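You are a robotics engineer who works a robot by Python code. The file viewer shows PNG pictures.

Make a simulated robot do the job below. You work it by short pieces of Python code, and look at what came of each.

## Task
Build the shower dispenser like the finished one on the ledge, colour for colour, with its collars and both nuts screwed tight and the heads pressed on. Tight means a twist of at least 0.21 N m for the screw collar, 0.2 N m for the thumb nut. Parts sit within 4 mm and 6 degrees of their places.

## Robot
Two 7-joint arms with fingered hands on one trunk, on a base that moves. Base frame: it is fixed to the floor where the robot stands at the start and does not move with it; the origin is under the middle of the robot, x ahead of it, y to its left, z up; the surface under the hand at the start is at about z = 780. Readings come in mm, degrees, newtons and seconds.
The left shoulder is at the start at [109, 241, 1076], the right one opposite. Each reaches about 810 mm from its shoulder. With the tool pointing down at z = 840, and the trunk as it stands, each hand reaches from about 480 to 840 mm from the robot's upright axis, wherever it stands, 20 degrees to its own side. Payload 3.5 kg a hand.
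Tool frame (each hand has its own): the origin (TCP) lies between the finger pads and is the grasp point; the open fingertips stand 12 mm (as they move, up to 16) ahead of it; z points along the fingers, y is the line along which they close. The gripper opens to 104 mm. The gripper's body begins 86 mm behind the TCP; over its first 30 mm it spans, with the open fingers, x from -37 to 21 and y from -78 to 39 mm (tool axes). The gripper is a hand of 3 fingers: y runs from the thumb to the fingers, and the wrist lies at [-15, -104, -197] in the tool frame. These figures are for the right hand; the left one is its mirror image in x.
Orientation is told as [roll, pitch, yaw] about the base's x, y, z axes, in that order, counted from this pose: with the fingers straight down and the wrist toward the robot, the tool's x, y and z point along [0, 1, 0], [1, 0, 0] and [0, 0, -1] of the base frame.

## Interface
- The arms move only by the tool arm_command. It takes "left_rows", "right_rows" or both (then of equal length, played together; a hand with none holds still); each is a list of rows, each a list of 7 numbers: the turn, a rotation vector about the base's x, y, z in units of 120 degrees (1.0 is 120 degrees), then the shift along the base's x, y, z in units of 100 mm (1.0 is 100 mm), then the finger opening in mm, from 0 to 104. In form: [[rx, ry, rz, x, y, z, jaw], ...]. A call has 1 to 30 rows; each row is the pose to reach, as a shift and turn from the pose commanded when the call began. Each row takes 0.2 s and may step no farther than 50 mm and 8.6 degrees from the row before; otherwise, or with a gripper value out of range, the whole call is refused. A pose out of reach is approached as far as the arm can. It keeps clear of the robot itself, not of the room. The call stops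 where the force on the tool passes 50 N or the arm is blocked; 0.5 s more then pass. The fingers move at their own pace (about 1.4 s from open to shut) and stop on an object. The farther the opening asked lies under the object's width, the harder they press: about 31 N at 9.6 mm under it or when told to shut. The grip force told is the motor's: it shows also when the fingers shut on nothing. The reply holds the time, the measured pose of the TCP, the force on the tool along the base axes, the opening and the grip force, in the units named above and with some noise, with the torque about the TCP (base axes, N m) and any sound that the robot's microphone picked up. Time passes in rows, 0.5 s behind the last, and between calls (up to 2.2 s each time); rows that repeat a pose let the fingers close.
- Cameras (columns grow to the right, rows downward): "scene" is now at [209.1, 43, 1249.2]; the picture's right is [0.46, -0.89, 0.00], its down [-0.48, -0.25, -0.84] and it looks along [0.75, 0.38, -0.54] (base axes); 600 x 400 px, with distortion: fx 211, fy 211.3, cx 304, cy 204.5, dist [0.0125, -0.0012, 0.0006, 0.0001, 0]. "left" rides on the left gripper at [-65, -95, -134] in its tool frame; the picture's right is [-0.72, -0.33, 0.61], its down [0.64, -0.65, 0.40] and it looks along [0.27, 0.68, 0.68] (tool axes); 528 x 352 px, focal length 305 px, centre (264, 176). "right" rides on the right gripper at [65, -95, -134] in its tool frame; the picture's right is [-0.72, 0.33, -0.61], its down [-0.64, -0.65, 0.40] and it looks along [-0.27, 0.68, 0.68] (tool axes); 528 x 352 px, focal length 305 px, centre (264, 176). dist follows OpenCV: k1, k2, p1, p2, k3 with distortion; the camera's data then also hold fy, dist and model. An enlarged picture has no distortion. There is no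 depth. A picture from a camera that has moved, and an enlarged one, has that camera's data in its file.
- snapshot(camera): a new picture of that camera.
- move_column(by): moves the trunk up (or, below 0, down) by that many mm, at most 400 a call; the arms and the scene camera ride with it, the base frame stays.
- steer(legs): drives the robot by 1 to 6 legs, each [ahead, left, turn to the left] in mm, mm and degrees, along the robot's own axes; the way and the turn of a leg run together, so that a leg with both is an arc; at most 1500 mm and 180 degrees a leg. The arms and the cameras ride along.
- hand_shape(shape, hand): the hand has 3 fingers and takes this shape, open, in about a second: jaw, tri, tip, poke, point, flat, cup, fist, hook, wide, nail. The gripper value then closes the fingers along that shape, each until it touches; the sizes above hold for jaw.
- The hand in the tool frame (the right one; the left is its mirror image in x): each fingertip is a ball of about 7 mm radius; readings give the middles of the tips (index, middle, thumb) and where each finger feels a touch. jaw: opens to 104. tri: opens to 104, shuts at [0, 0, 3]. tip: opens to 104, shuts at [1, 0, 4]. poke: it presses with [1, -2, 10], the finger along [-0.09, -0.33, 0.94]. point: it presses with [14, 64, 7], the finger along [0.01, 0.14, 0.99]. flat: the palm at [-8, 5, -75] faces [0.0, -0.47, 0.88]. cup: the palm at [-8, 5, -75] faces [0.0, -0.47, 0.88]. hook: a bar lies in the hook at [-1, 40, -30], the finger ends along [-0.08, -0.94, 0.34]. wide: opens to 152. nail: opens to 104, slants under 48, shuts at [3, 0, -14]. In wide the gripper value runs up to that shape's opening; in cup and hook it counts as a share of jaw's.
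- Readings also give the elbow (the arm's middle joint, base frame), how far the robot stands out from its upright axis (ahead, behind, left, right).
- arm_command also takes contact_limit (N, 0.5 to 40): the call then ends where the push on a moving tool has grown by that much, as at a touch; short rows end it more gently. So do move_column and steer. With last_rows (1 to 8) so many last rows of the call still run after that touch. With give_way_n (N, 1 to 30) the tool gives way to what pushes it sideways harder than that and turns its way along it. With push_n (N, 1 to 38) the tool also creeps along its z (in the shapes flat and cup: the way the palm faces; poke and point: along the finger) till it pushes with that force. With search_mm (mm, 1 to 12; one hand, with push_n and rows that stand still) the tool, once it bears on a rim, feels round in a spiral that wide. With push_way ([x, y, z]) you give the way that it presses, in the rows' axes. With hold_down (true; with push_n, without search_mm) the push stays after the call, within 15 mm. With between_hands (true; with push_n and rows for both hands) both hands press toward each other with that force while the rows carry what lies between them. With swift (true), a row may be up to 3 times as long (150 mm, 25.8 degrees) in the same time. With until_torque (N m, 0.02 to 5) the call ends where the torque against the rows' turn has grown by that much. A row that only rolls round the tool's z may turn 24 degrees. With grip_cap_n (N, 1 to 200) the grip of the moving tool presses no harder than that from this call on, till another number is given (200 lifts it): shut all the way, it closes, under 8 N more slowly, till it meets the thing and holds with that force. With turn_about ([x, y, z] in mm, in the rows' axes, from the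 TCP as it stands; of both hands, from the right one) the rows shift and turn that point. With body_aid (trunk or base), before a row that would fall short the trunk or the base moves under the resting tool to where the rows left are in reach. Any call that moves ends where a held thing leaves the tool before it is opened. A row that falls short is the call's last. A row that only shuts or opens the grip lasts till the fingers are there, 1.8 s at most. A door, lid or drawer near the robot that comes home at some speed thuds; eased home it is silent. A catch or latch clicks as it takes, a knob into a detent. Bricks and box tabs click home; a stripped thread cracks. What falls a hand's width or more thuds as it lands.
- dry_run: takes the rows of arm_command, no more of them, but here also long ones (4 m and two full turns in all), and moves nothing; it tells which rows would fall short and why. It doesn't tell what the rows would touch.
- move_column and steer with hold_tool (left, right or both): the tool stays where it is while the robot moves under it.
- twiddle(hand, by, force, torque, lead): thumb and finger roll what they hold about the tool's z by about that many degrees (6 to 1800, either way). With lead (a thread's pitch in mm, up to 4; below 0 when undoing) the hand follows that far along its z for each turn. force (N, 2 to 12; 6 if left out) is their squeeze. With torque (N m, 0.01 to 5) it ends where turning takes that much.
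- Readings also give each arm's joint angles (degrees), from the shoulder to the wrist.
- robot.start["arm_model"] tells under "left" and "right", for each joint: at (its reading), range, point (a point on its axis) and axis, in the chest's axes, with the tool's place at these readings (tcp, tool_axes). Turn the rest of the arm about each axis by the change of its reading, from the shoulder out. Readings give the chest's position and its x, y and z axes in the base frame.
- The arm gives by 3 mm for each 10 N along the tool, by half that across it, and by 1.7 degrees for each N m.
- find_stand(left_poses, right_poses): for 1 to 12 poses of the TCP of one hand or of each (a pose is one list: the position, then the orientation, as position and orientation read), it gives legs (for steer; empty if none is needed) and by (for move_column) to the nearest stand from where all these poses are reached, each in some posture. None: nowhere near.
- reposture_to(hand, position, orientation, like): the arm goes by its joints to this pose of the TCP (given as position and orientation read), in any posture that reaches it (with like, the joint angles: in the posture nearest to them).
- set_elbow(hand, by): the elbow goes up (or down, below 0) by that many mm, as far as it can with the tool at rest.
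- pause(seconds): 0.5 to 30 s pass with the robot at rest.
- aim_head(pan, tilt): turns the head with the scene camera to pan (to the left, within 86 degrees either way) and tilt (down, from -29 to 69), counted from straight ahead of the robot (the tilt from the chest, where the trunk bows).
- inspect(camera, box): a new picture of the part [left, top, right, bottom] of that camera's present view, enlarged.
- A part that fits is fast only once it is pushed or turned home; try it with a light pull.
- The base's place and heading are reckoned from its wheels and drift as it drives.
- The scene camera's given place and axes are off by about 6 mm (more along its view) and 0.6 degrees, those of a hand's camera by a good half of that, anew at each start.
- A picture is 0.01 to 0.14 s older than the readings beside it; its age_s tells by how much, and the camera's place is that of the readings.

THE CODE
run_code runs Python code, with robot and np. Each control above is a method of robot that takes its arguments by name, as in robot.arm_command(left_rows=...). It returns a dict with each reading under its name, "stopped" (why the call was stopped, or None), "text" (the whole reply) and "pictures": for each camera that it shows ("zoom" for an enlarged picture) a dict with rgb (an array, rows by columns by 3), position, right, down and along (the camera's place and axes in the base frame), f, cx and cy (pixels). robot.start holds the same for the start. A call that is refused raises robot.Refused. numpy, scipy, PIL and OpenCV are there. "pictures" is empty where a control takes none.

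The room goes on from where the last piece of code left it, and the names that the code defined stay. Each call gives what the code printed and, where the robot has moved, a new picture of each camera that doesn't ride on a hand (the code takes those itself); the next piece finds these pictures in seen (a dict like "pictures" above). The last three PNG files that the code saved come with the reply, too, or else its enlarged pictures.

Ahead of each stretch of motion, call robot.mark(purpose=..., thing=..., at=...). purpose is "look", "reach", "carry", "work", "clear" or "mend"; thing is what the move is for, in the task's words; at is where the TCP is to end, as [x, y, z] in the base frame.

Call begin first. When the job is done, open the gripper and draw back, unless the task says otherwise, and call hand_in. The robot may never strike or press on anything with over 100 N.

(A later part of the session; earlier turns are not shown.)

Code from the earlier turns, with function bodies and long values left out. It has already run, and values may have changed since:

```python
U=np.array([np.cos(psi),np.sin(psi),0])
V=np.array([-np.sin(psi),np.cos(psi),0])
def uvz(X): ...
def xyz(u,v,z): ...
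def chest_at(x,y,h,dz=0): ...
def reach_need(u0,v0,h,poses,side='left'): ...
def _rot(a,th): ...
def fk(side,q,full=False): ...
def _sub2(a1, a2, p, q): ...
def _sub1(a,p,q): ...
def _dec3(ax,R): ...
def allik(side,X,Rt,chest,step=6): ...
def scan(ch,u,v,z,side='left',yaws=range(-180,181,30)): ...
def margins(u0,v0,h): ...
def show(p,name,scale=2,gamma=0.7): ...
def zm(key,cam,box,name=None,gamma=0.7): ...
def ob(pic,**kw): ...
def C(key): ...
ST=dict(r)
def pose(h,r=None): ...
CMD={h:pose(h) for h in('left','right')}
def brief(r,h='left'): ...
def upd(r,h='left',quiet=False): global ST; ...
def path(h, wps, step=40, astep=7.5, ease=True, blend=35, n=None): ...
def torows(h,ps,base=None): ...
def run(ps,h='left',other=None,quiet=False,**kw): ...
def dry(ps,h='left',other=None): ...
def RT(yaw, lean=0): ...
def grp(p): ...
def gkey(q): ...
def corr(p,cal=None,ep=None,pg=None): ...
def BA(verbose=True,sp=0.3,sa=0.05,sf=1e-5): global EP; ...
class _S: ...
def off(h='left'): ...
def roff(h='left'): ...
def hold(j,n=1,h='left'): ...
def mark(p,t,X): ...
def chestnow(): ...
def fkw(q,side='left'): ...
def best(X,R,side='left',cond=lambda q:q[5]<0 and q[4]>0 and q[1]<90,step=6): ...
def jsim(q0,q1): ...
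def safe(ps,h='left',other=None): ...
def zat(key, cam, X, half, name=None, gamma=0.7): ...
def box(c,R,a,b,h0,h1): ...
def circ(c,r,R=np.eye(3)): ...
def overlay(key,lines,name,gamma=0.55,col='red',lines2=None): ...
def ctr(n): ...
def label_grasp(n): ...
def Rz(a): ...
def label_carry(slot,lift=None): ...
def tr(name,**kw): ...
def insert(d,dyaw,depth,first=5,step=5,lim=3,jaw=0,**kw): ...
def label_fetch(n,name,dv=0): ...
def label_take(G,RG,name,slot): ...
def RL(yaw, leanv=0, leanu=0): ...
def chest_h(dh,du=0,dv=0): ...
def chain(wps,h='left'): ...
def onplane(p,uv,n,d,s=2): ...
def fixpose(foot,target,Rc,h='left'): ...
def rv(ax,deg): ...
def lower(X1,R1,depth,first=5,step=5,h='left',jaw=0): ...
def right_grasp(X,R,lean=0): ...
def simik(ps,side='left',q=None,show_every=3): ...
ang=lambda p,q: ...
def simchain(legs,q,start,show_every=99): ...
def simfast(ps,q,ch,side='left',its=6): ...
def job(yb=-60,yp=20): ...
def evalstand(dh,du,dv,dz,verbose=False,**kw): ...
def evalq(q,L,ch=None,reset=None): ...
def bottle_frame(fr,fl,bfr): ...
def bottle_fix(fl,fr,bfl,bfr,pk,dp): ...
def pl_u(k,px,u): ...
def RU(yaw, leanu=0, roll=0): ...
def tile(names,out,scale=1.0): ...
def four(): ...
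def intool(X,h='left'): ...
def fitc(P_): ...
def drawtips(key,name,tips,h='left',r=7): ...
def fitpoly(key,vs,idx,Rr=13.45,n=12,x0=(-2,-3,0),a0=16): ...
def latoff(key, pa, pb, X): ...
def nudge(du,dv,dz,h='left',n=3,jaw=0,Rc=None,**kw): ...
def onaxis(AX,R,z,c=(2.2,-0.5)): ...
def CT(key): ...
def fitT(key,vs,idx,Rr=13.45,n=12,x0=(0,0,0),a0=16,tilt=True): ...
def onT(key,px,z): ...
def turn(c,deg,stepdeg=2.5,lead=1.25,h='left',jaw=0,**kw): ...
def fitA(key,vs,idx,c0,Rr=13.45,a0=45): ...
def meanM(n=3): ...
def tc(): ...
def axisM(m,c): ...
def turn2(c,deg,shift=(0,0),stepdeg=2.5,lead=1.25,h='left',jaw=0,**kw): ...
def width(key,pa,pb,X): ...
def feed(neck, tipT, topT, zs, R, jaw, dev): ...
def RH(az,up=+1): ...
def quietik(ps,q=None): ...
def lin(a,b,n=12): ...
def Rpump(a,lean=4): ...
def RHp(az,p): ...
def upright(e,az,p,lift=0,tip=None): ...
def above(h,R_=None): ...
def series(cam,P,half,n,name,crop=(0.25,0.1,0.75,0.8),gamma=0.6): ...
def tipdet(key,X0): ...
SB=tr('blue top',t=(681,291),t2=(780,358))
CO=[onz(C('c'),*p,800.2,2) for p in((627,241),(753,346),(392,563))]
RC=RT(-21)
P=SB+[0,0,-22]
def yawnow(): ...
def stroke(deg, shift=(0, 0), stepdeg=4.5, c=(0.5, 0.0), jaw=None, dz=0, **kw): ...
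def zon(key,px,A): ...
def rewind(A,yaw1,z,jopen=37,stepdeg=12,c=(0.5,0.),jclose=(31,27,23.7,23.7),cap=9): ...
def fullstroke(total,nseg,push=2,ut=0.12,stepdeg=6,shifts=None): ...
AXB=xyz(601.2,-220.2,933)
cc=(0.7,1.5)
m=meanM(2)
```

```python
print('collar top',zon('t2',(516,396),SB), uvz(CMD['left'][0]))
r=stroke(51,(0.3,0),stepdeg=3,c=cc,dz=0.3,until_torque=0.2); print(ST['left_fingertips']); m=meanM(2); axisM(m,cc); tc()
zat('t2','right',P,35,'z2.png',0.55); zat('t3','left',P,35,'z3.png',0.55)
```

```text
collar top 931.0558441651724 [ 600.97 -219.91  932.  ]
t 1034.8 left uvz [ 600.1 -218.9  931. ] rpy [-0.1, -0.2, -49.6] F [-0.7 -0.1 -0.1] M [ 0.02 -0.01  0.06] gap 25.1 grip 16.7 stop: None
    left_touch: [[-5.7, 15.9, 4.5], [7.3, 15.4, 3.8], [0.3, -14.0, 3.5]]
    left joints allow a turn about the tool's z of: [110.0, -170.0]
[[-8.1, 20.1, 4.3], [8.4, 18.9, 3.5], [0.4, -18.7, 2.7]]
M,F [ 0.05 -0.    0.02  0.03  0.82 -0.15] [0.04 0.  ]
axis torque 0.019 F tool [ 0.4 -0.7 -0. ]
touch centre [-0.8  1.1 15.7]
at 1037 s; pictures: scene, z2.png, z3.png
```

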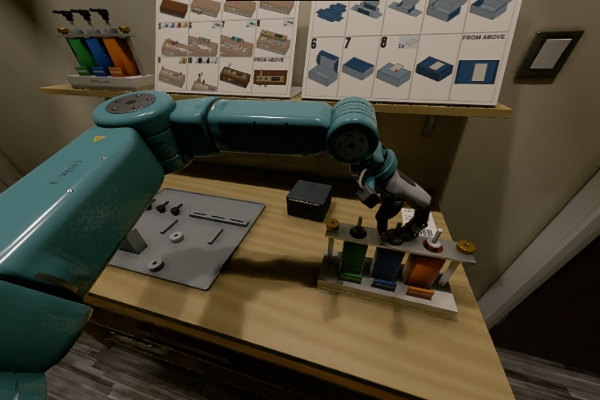

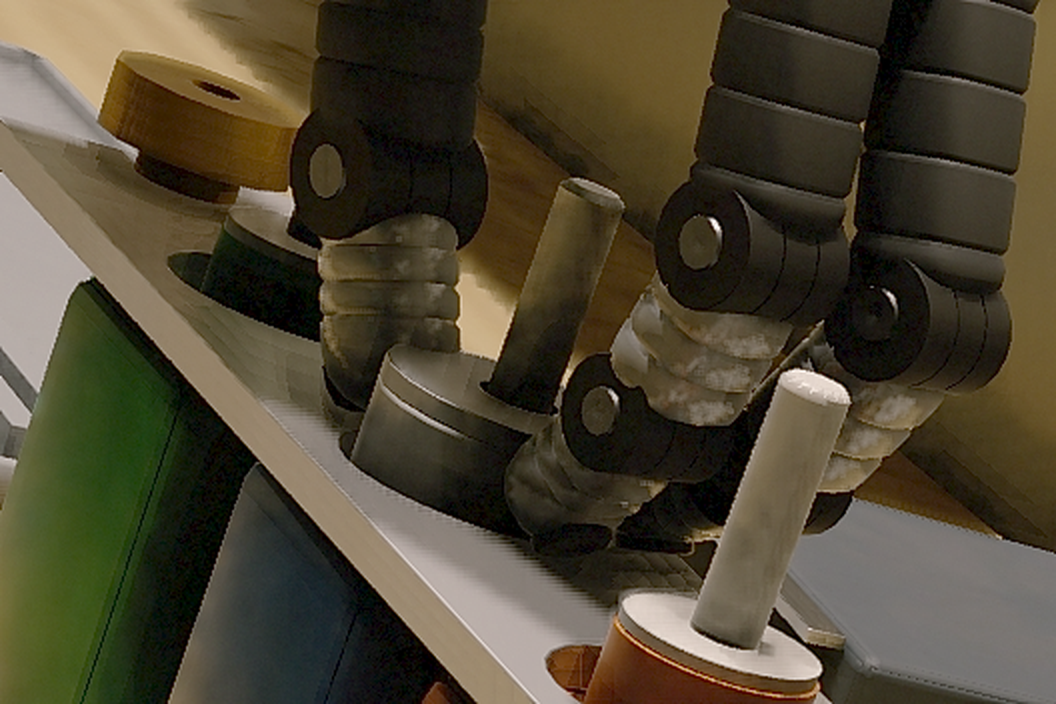

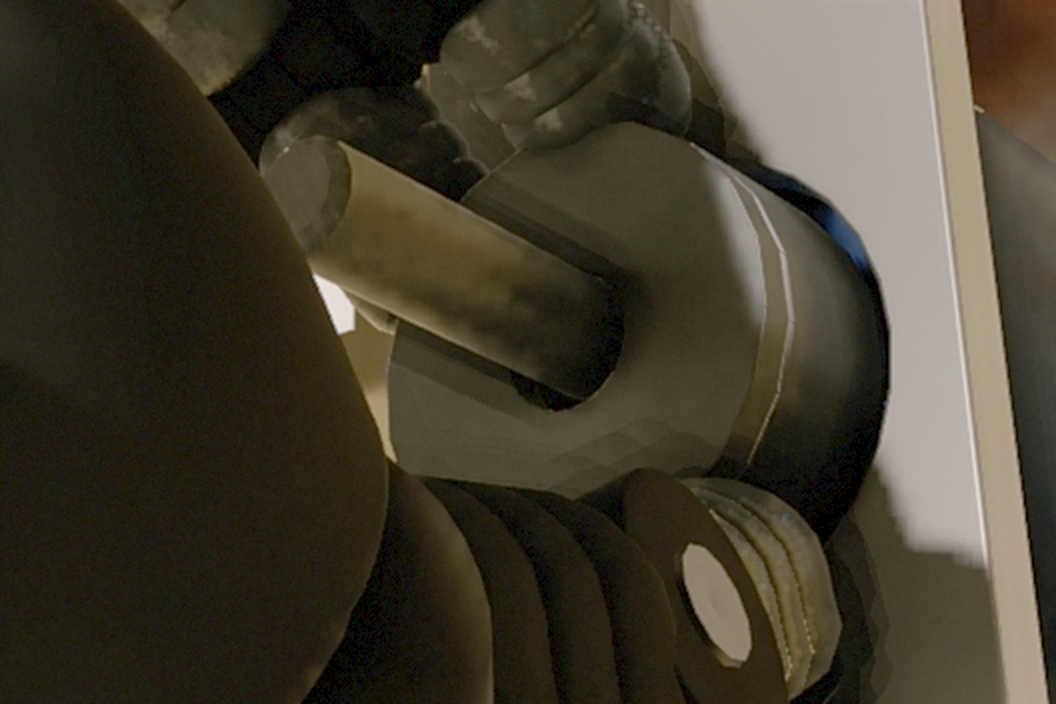

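```python
print('collar top',zon('t2',(518,399),SB), uvz(CMD['left'][0]))
r=stroke(60,(0.3,-0.5),stepdeg=3,c=cc,dz=-0.2,until_torque=0.19); print(ST['left_fingertips']); m=meanM(2); axisM(m,cc); tc()
zat('t','scene',P,35,'z1.png',0.55); zat('t3','left',P,35,'z3.png',0.55)
```

```text
collar top 930.8849390482244 [ 601.65 -218.53  932.3 ]
t 1043.6 left uvz [ 602.2 -220.4  932.2] rpy [-0.1, -0.1, -109.3] F [0.9 0.5 0.3] M [-0.02 -0.01  0.19] gap 24.8 grip 15.9 stop: None
    left_touch: [[-6.8, 16.4, 3.7], [5.3, 15.2, 4.2], [-2.5, -14.0, 2.8]]
    left joints allow a turn about the tool's z of: [40.0, -230.0]
[[-9.1, 19.8, 3.7], [8.4, 18.9, 3.5], [-2.5, -18.5, 4.0]]
M,F [-0.01 -0.01  0.2   0.96  0.08  0.2 ] [0.18 0.22]
axis torque 0.198 F tool [ 0.7 -0.6 -0. ]
touch centre [-2.5  1.6 15.4]
at 1046 s; pictures: scene, z1.png, z3.png
```

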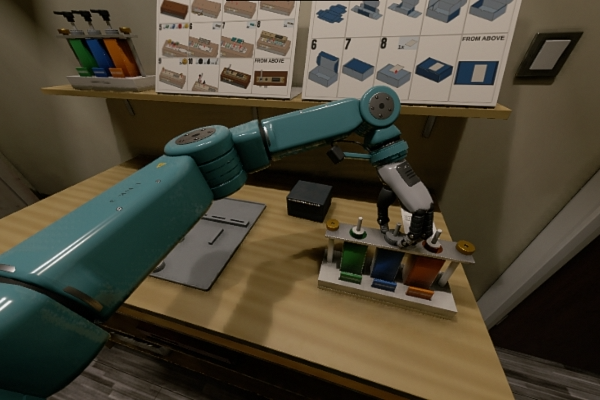

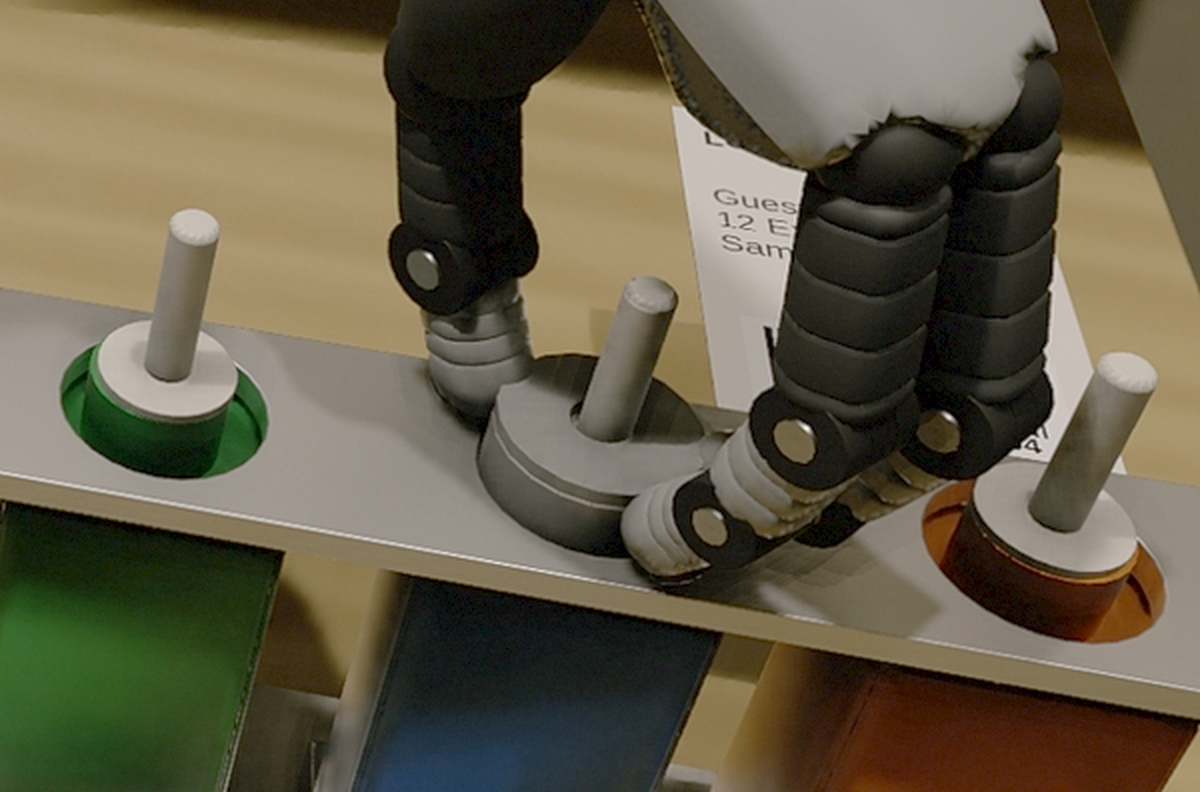

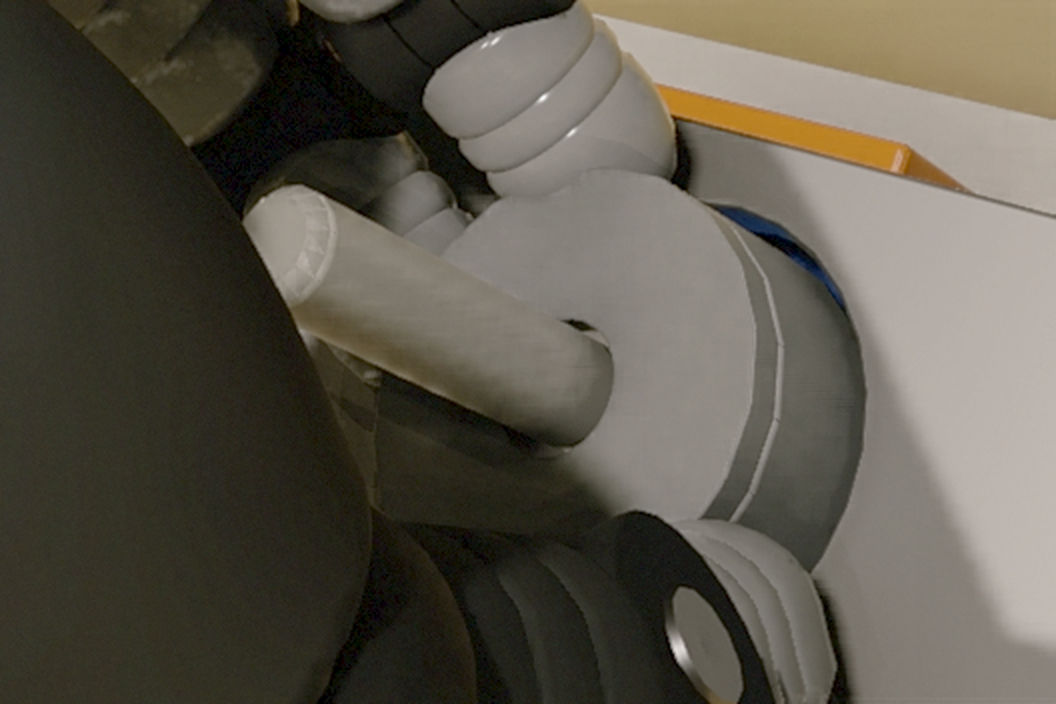

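```python
print(onT('t3',(563,388),932.2-930.6).round(1))
JC=16.5
r=run(hold(JC,2),grip_cap_n=22,quiet=True)
r=stroke(16,(-0.3,0),stepdeg=2,c=cc,dz=-0.3,until_torque=0.09); print(ST['left_fingertips']); m=meanM(3); axisM(m,cc); tc()
zat('t','scene',P,35,'z1.png',0.55); zat('t3','left',P,35,'z3.png',0.55)
```

```text
[-1.2 -0.2  1.6]
t 1050.2 left uvz [ 603.2 -219.8  932. ] rpy [-0.2, -0.3, -119.2] F [-0.7  0.   0.1] M [ 0.02 -0.01  0.23] gap 24.1 grip 22.1 stop: stopped in row 6 (left hand): the torque grew by the amount asked; the commanded pose is now the measured one
    left_touch: [[-6.4, 15.6, 3.8], [7.4, 16.3, 4.8], [0.2, -14.4, 3.5]]
    left joints allow a turn about the tool's z of: [30.0, -240.0]
    stopped in row 6 (left hand): the torque grew by the amount asked; the commanded pose is now the measured one
[[-9.1, 19.8, 3.7], [8.4, 18.9, 3.5], [0.1, -19.3, 2.3]]
M,F [ 0.    0.    0.24 -0.34 -0.32 -0.03] [0.26 0.24 0.22]
axis torque 0.240 F tool [-0.   0.5  0. ]
touch centre [-0.3  1.8 16. ]
at 1053 s; pictures: scene, z1.png, z3.png
```

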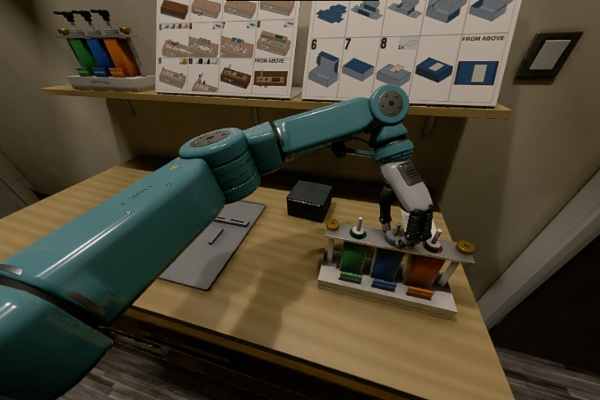

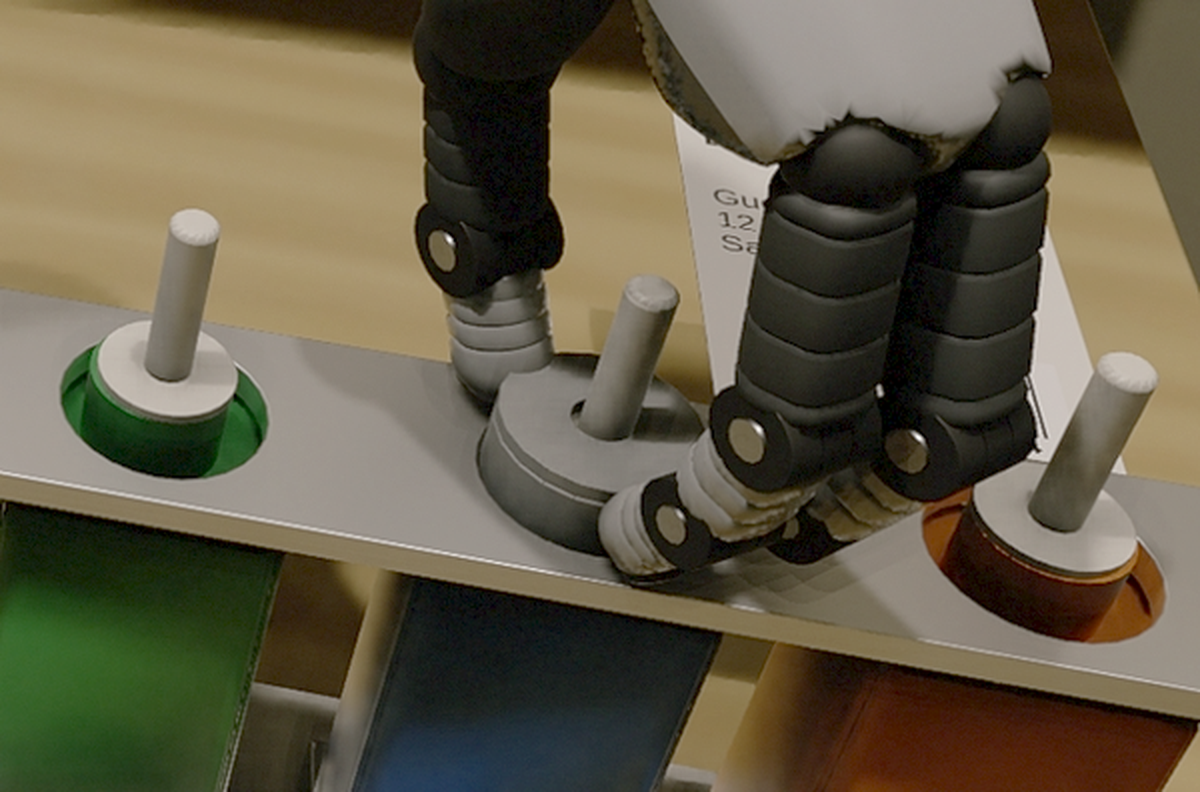

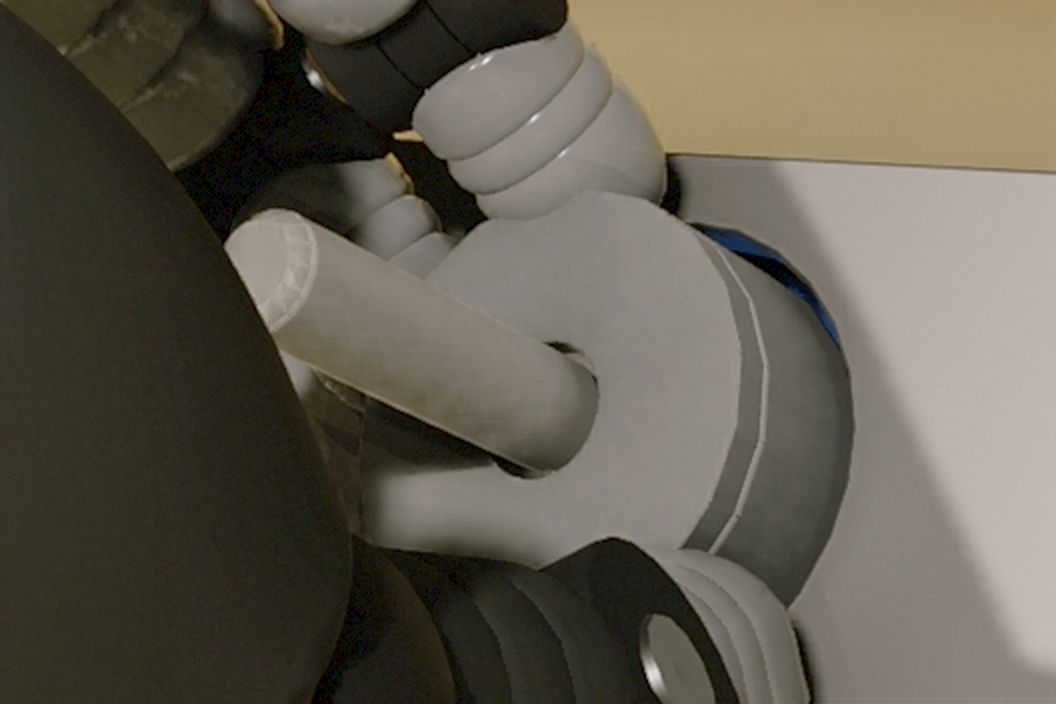

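```python
r=stroke(8,(0,0),stepdeg=2,c=(0,1.5),dz=-0.1,until_torque=0.1); m=meanM(3); axisM(m,cc); tc()
zat('t','scene',P,35,'z1.png',0.55)
```

```text
t 1056.9 left uvz [ 603.6 -220.1  931.7] rpy [0.3, -0.3, -126.3] F [-1.  -0.5 -0.2] M [-0.03  0.03  0.28] gap 23.9 grip 21.9 stop: stopped in row 4 (left hand): the torque grew by the amount asked; the commanded pose is now the measured one
    left_touch: [[-7.6, 16.7, 3.8], [5.6, 14.8, 5.3], [-1.3, -13.7, 3.1]]
    left joints allow a turn about the tool's z of: [30.0, -250.0]
    stopped in row 4 (left hand): the torque grew by the amount asked; the commanded pose is now the measured one
M,F [-0.04 -0.01  0.33 -0.23 -0.77 -0.1 ] [0.31 0.35 0.34]
axis torque 0.333 F tool [0.5 0.6 0. ]
touch centre [-0.9  2.  15.8]
at 1059 s; pictures: scene, z1.png
```

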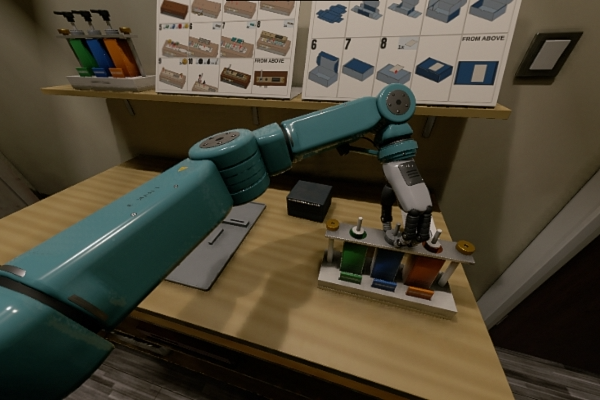

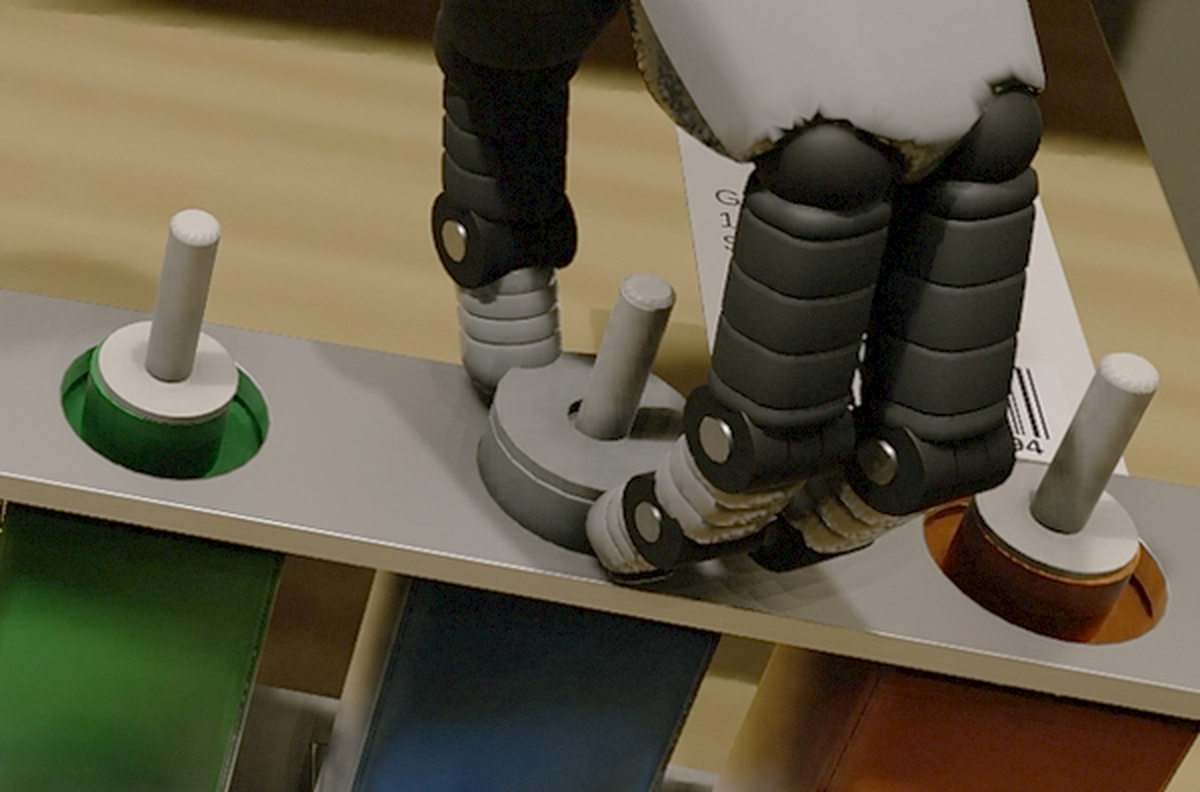

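```python
X0,R0=CMD['left']
mark('clear','screw collar',X0+[0,0,50])
r=run(safe([(X0,R0,30),(X0,R0,37),(X0+[0,0,5],R0,37),(X0+[0,0,18],R0,37),(X0+[0,0,36],R0,37),(X0+[0,0,50],R0,40)]),grip_cap_n=12)
X1=onaxis(CO[0],RC,799,(0.4,0.6))
mark('reach','screw collar',X1)
ps=path('left',[(xyz(598,-120,992),RT(-115),44),(xyz(585,270,900),RT(-28),44),(X1+[0,0,45],RC,44),(X1+[0,0,25],RC,44)],step=42,astep=8,blend=30); print(len(ps)); simik(ps,show_every=30)
r=run(safe(ps)); print(ST['left_fingertips'])
zat('t','scene',SB+[0,0,-22],45,'z1.png',0.55); zat('t2','right',SB+[0,0,-22],45,'z2.png',0.55); zat('t3','left',CO[0],40,'z3.png')
```

```text
t 1061.1 left uvz [ 603.1 -221.1  982.5] rpy [0.4, -0.1, -126.9] F [0.2 0.1 0. ] M [0.   0.   0.02] gap 39.9 grip 0.0 stop: None
    left joints allow a turn about the tool's z of: [20.0, -240.0]
19
0 [112.  16. -76.  58. 125. -99. -74.] elbow [ 522.   56. 1101.] wrist [ 692. -151. 1180.] err 0
18 [103. 111. -95. 103. 102. -47. -21.] elbow [ 214.  380. 1061.] wrist [ 491.  380. 1021.] err 0
t 1065.5 left uvz [584.6 328.3 823.8] rpy [-0.1, 0.1, -5.5] F [ 0.7 -0.3 -0.5] M [ 0.04 -0.02  0.02] gap 43.4 grip 0.1 stop: None
    left joints allow a turn about the tool's z of: [150.0, -180.0]
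[[-8.9, 29.0, 4.0], [9.2, 28.7, 3.9], [0.6, -31.2, 3.3]]
at 1067 s; pictures: scene, z1.png, z2.png, z3.png
```

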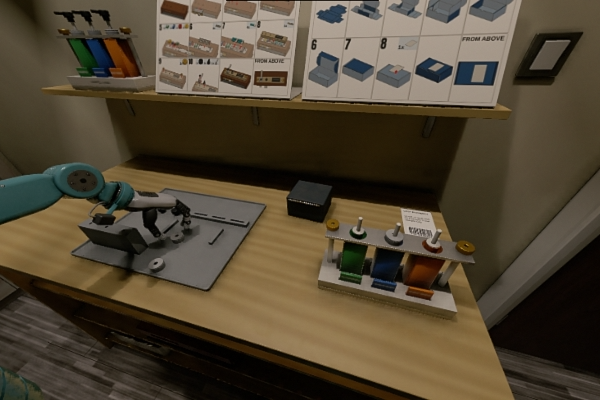

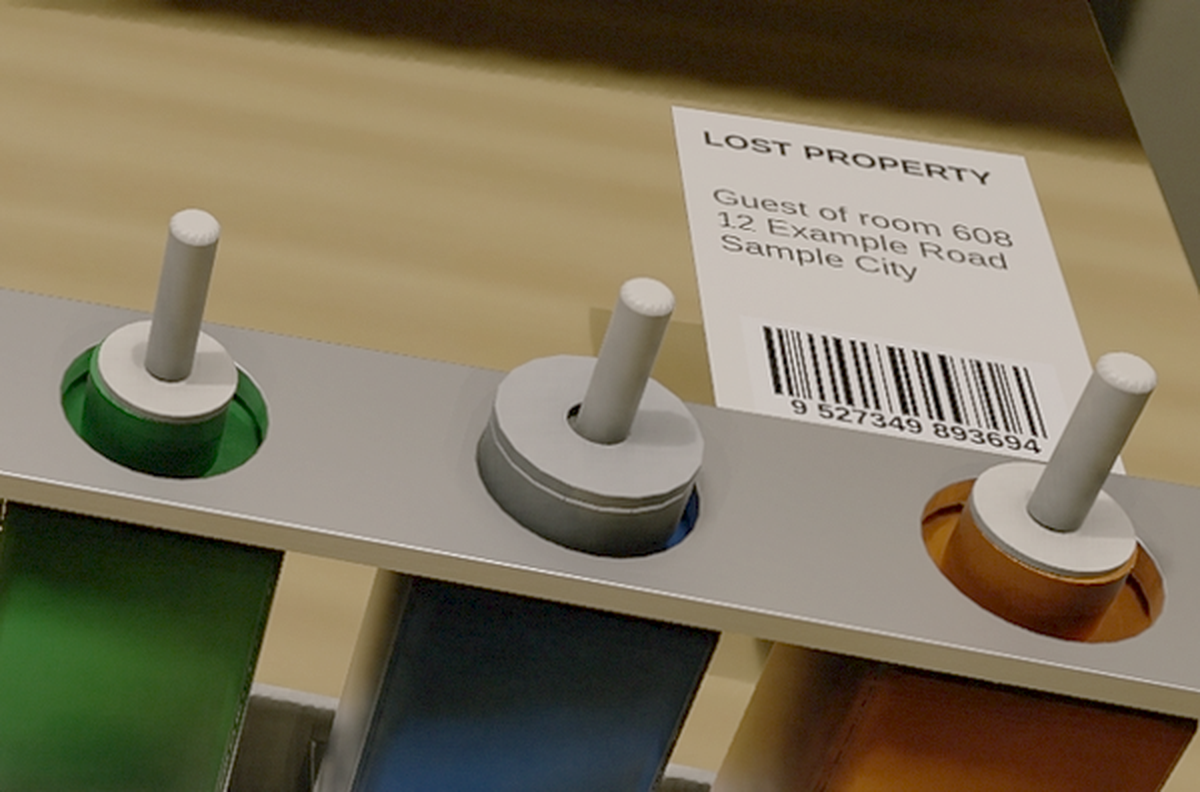

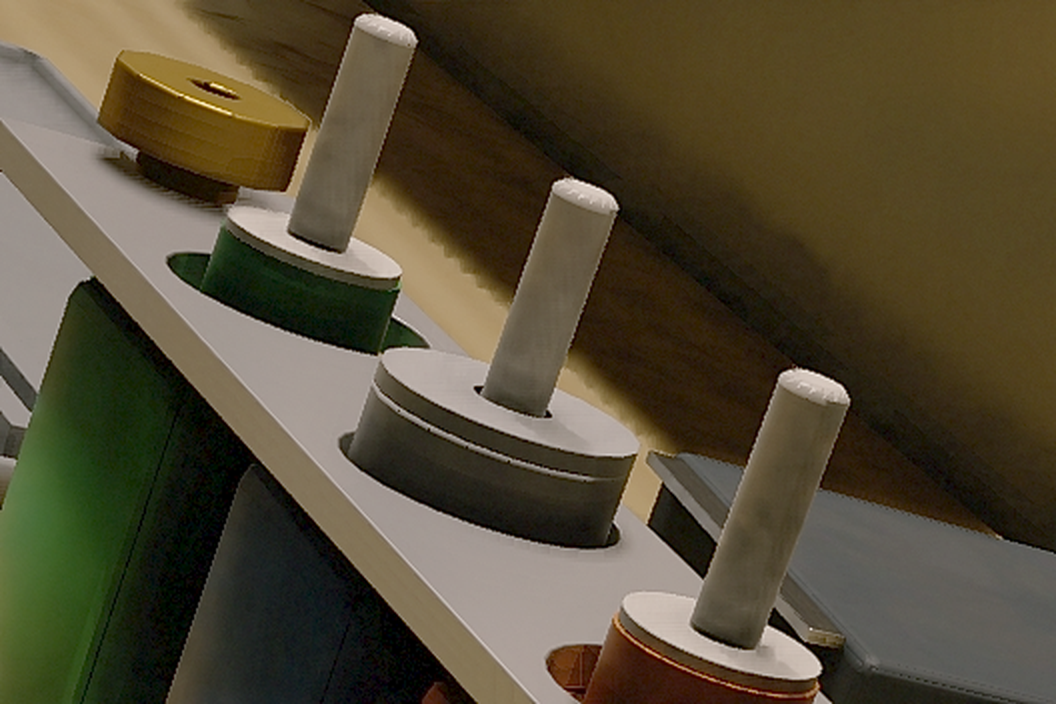

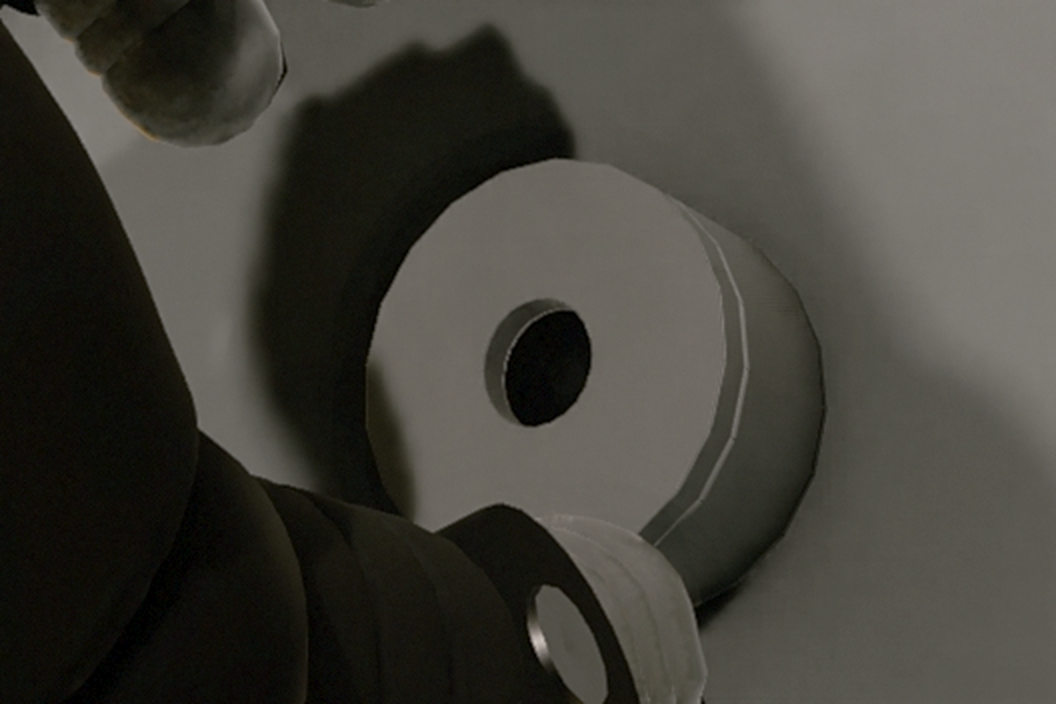

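```python
SG=tr('green top',t=(193,227),t2=(386,30)); SO=tr('orange top',t=(1126,372),t2=(814,386)); SB=tr('blue top',t=(647,297),t2=(585,195)); print('blue collar',zon('t2',(514,401),SB))
e=onT('t3',(538,362),23.3)[:2]-np.array([0.5,-1.7]); print(e)
Xm=pose('left')[0]; X0=CMD['left'][0].copy(); print(uvz(X0-Xm))
X1=X0+RC@np.array([e[0],e[1],0])*0.8+(Xm-X0)*0.5; X1[2]=799.0; JC=23.7
ps=[(X0+(X1-X0)*s,RC,j) for s,j in((0.25,44),(0.6,44),(0.87,44),(1,44))]+[(X1,RC,j) for j in(38,34,30.5,27,27,23.7,23.7)]
r=run(safe(ps),grip_cap_n=9); print(ST['left_fingertips']); c_=tc()
assert c_ is not None and ST['left_gripper_force']>3
RS=RT(30)
Xe=onaxis(SG,RS,978,(0.6,0.3))-0.4*U-1.5*V
mark('carry','screw collar',onaxis(SG,RS,936,(0.6,0.3)))
ps=path('left',[(X1+[0,0,60],RC,JC),(xyz(590,90,1005),RT(8),JC),(Xe+[0,0,22],RS,JC),(Xe,RS,JC)],step=38,blend=30); print(len(ps))
r=run(safe(ps)); print(ST['left_fingertips'])
P=SG+[0,0,8]
zat('t','scene',P,35,'z1.png',0.55); zat('t2','right',P,35,'z2.png',0.55); zat('t3','left',P+[0,0,8],35,'z3.png',0.55)
```

```text
green top [ 598.86 -152.39  958.85] [0.2, 0.2]
orange top [ 601.32 -287.76  958.96] [0.1, 0.1]
blue top [ 600.41 -220.82  958.8 ] [0.1, 0.1]
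blue collar 930.7813061087168
[ 0.19 -1.19]
[-1.65 -0.26  0.2 ]
t 1072.6 left uvz [583.  327.2 798.9] rpy [0.0, 0.1, -5.5] F [-0.5  0.5  0.9] M [-0.02 -0.02 -0.01] gap 26.8 grip 6.3 stop: None
    left_mean force: [0.05, -0.05, -0.03]
    left_touch: [[-6.2, 14.4, 3.5], [8.1, 16.5, 4.0], [0.6, -15.3, 2.9]]
    right_mean force: [-0.1, 0.09, 0.03]
    left joints allow a turn about the tool's z of: [150.0, -170.0]
[[-8.6, 20.6, 4.0], [8.6, 20.4, 4.2], [-0.5, -21.4, 2.7]]
touch centre [ 3.1  0.9 16.4]
18
t 1076.9 left uvz [ 597.2 -154.5  976.6] rpy [-0.1, 0.2, 45.8] F [-0.4  0.1  0.6] M [-0.02 -0.01  0.01] gap 27.1 grip 6.2 stop: None
    left_touch: [[-6.3, 14.7, 4.8], [8.6, 15.8, 4.1], [1.6, -14.8, 3.1]]
    left joints allow a turn about the tool's z of: [220.0, -90.0]
[[-8.6, 20.6, 4.0], [8.6, 20.4, 4.2], [0.0, -19.6, 3.3]]
at 1078 s; pictures: scene, z1.png, z2.png, z3.png
```

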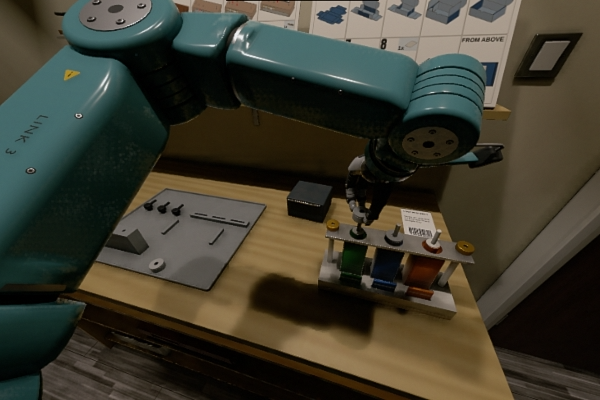

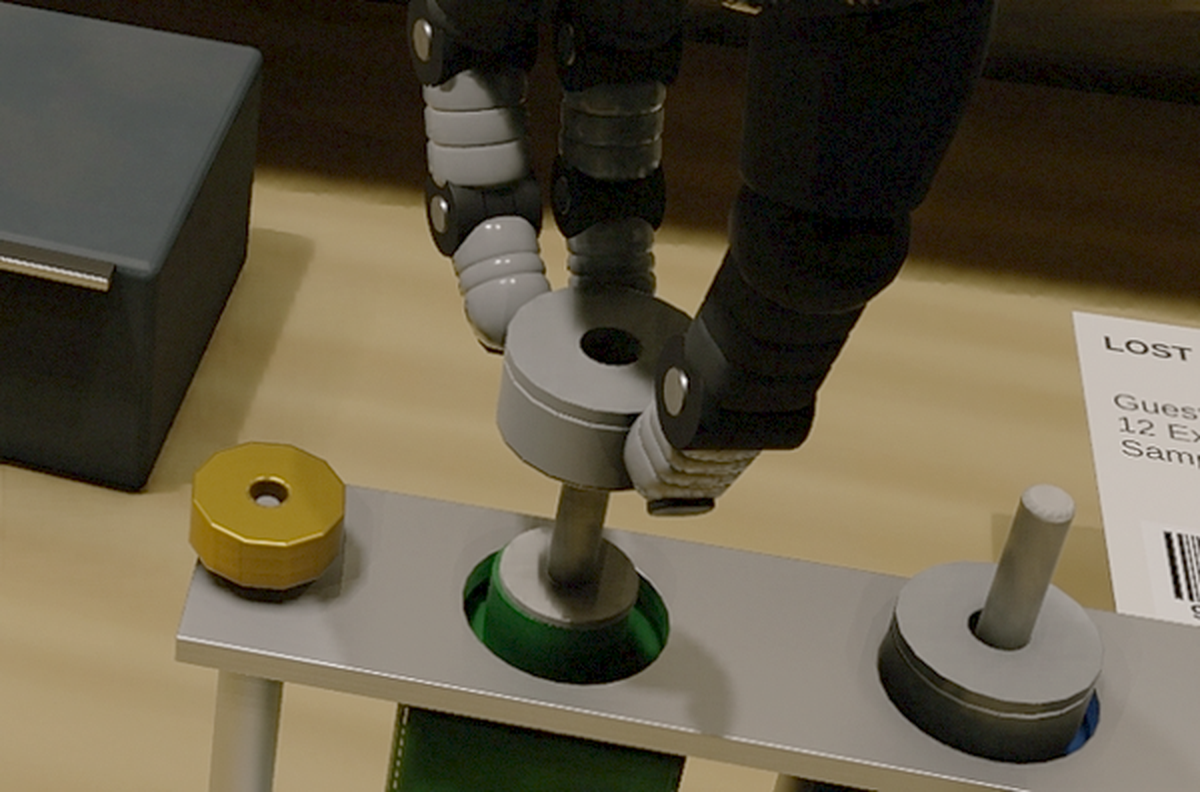

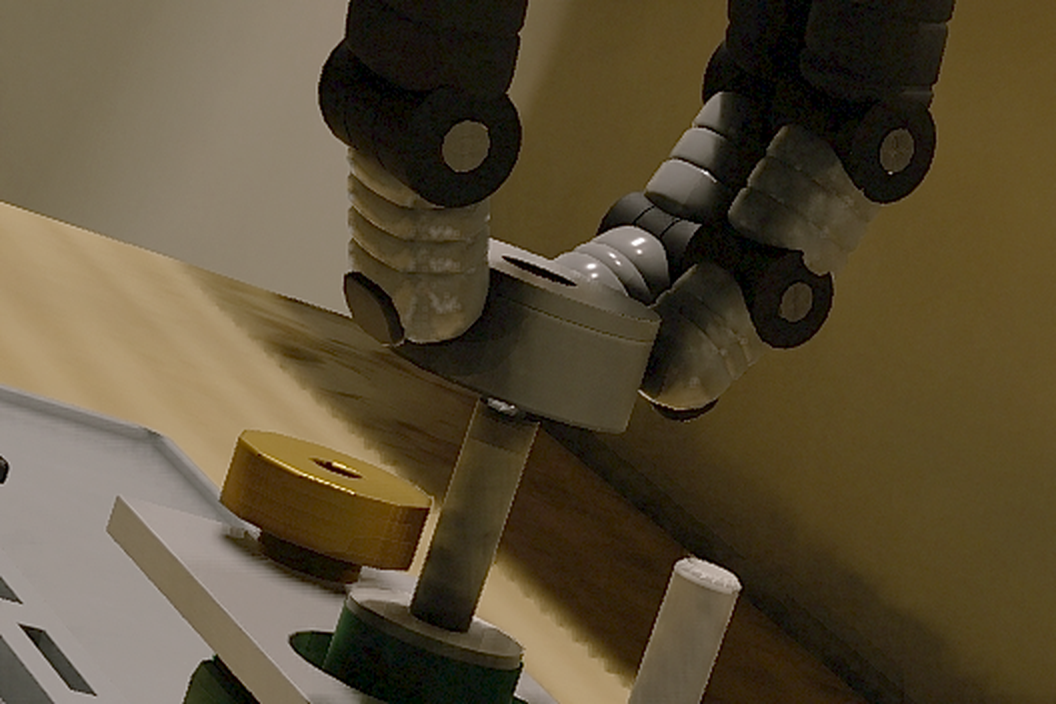

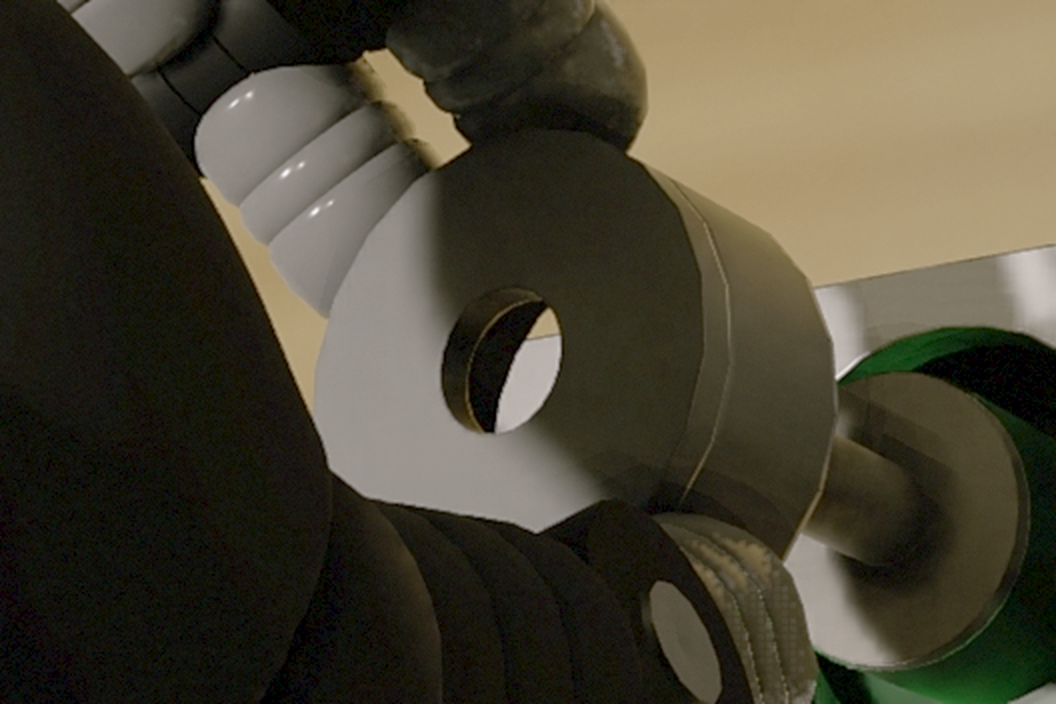

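```python
Xh=tr('hole',t=(611,346),t2=(540,270)); print('stem top - hole',uvz(SG-Xh).round(1))
latoff('t2',(540,270),(509,413),SG); latoff('t',(611,346),(585,492),SG); latoff('t3',(502,360),(872,517),SG)
print(uvz(CMD['left'][0]-pose('left')[0]))
```

```text
hole [ 597.14 -152.21  978.12] [0.2, 0.2]
stem top - hole [  1.7  -0.2 -19.3]
t2 target-part = -1.88 along [-0.93  0.37  0.  ]
t target-part = -0.42 along [0.05 1.   0.  ]
t3 target-part = -1.16 along [-0.89  0.46  0.  ]
[ 1.26 -0.03  1.4 ]
at 1078 s; pictures: none, as the robot has not moved
```

```python
X0=CMD['left'][0].copy(); d=1.2*U-0.3*V
r=run(safe([(X0+d*s+[0,0,dz],RS,JC) for s,dz in ((0.7,-4),(1,-9),(1,-13),(1,-14.5))]))
zat('t','scene',P,35,'z1.png',0.55); zat('t2','right',P,35,'z2.png',0.55); zat('t3','left',P-[0,0,4],30,'z3.png',0.5)
```

```text
t 1081.4 left uvz [ 599.9 -153.9  963.1] rpy [0.0, 0.3, 45.9] F [-0.4 -1.  -1. ] M [0.01 0.01 0.  ] gap 26.6 grip 6.1 stop: None
    left_touch: [[-7.3, 14.2, 4.2], [7.0, 16.1, 5.0], [0.8, -15.0, 2.9]]
    left joints allow a turn about the tool's z of: [250.0, -90.0]
at 1083 s; pictures: scene, z1.png, z2.png, z3.png
```

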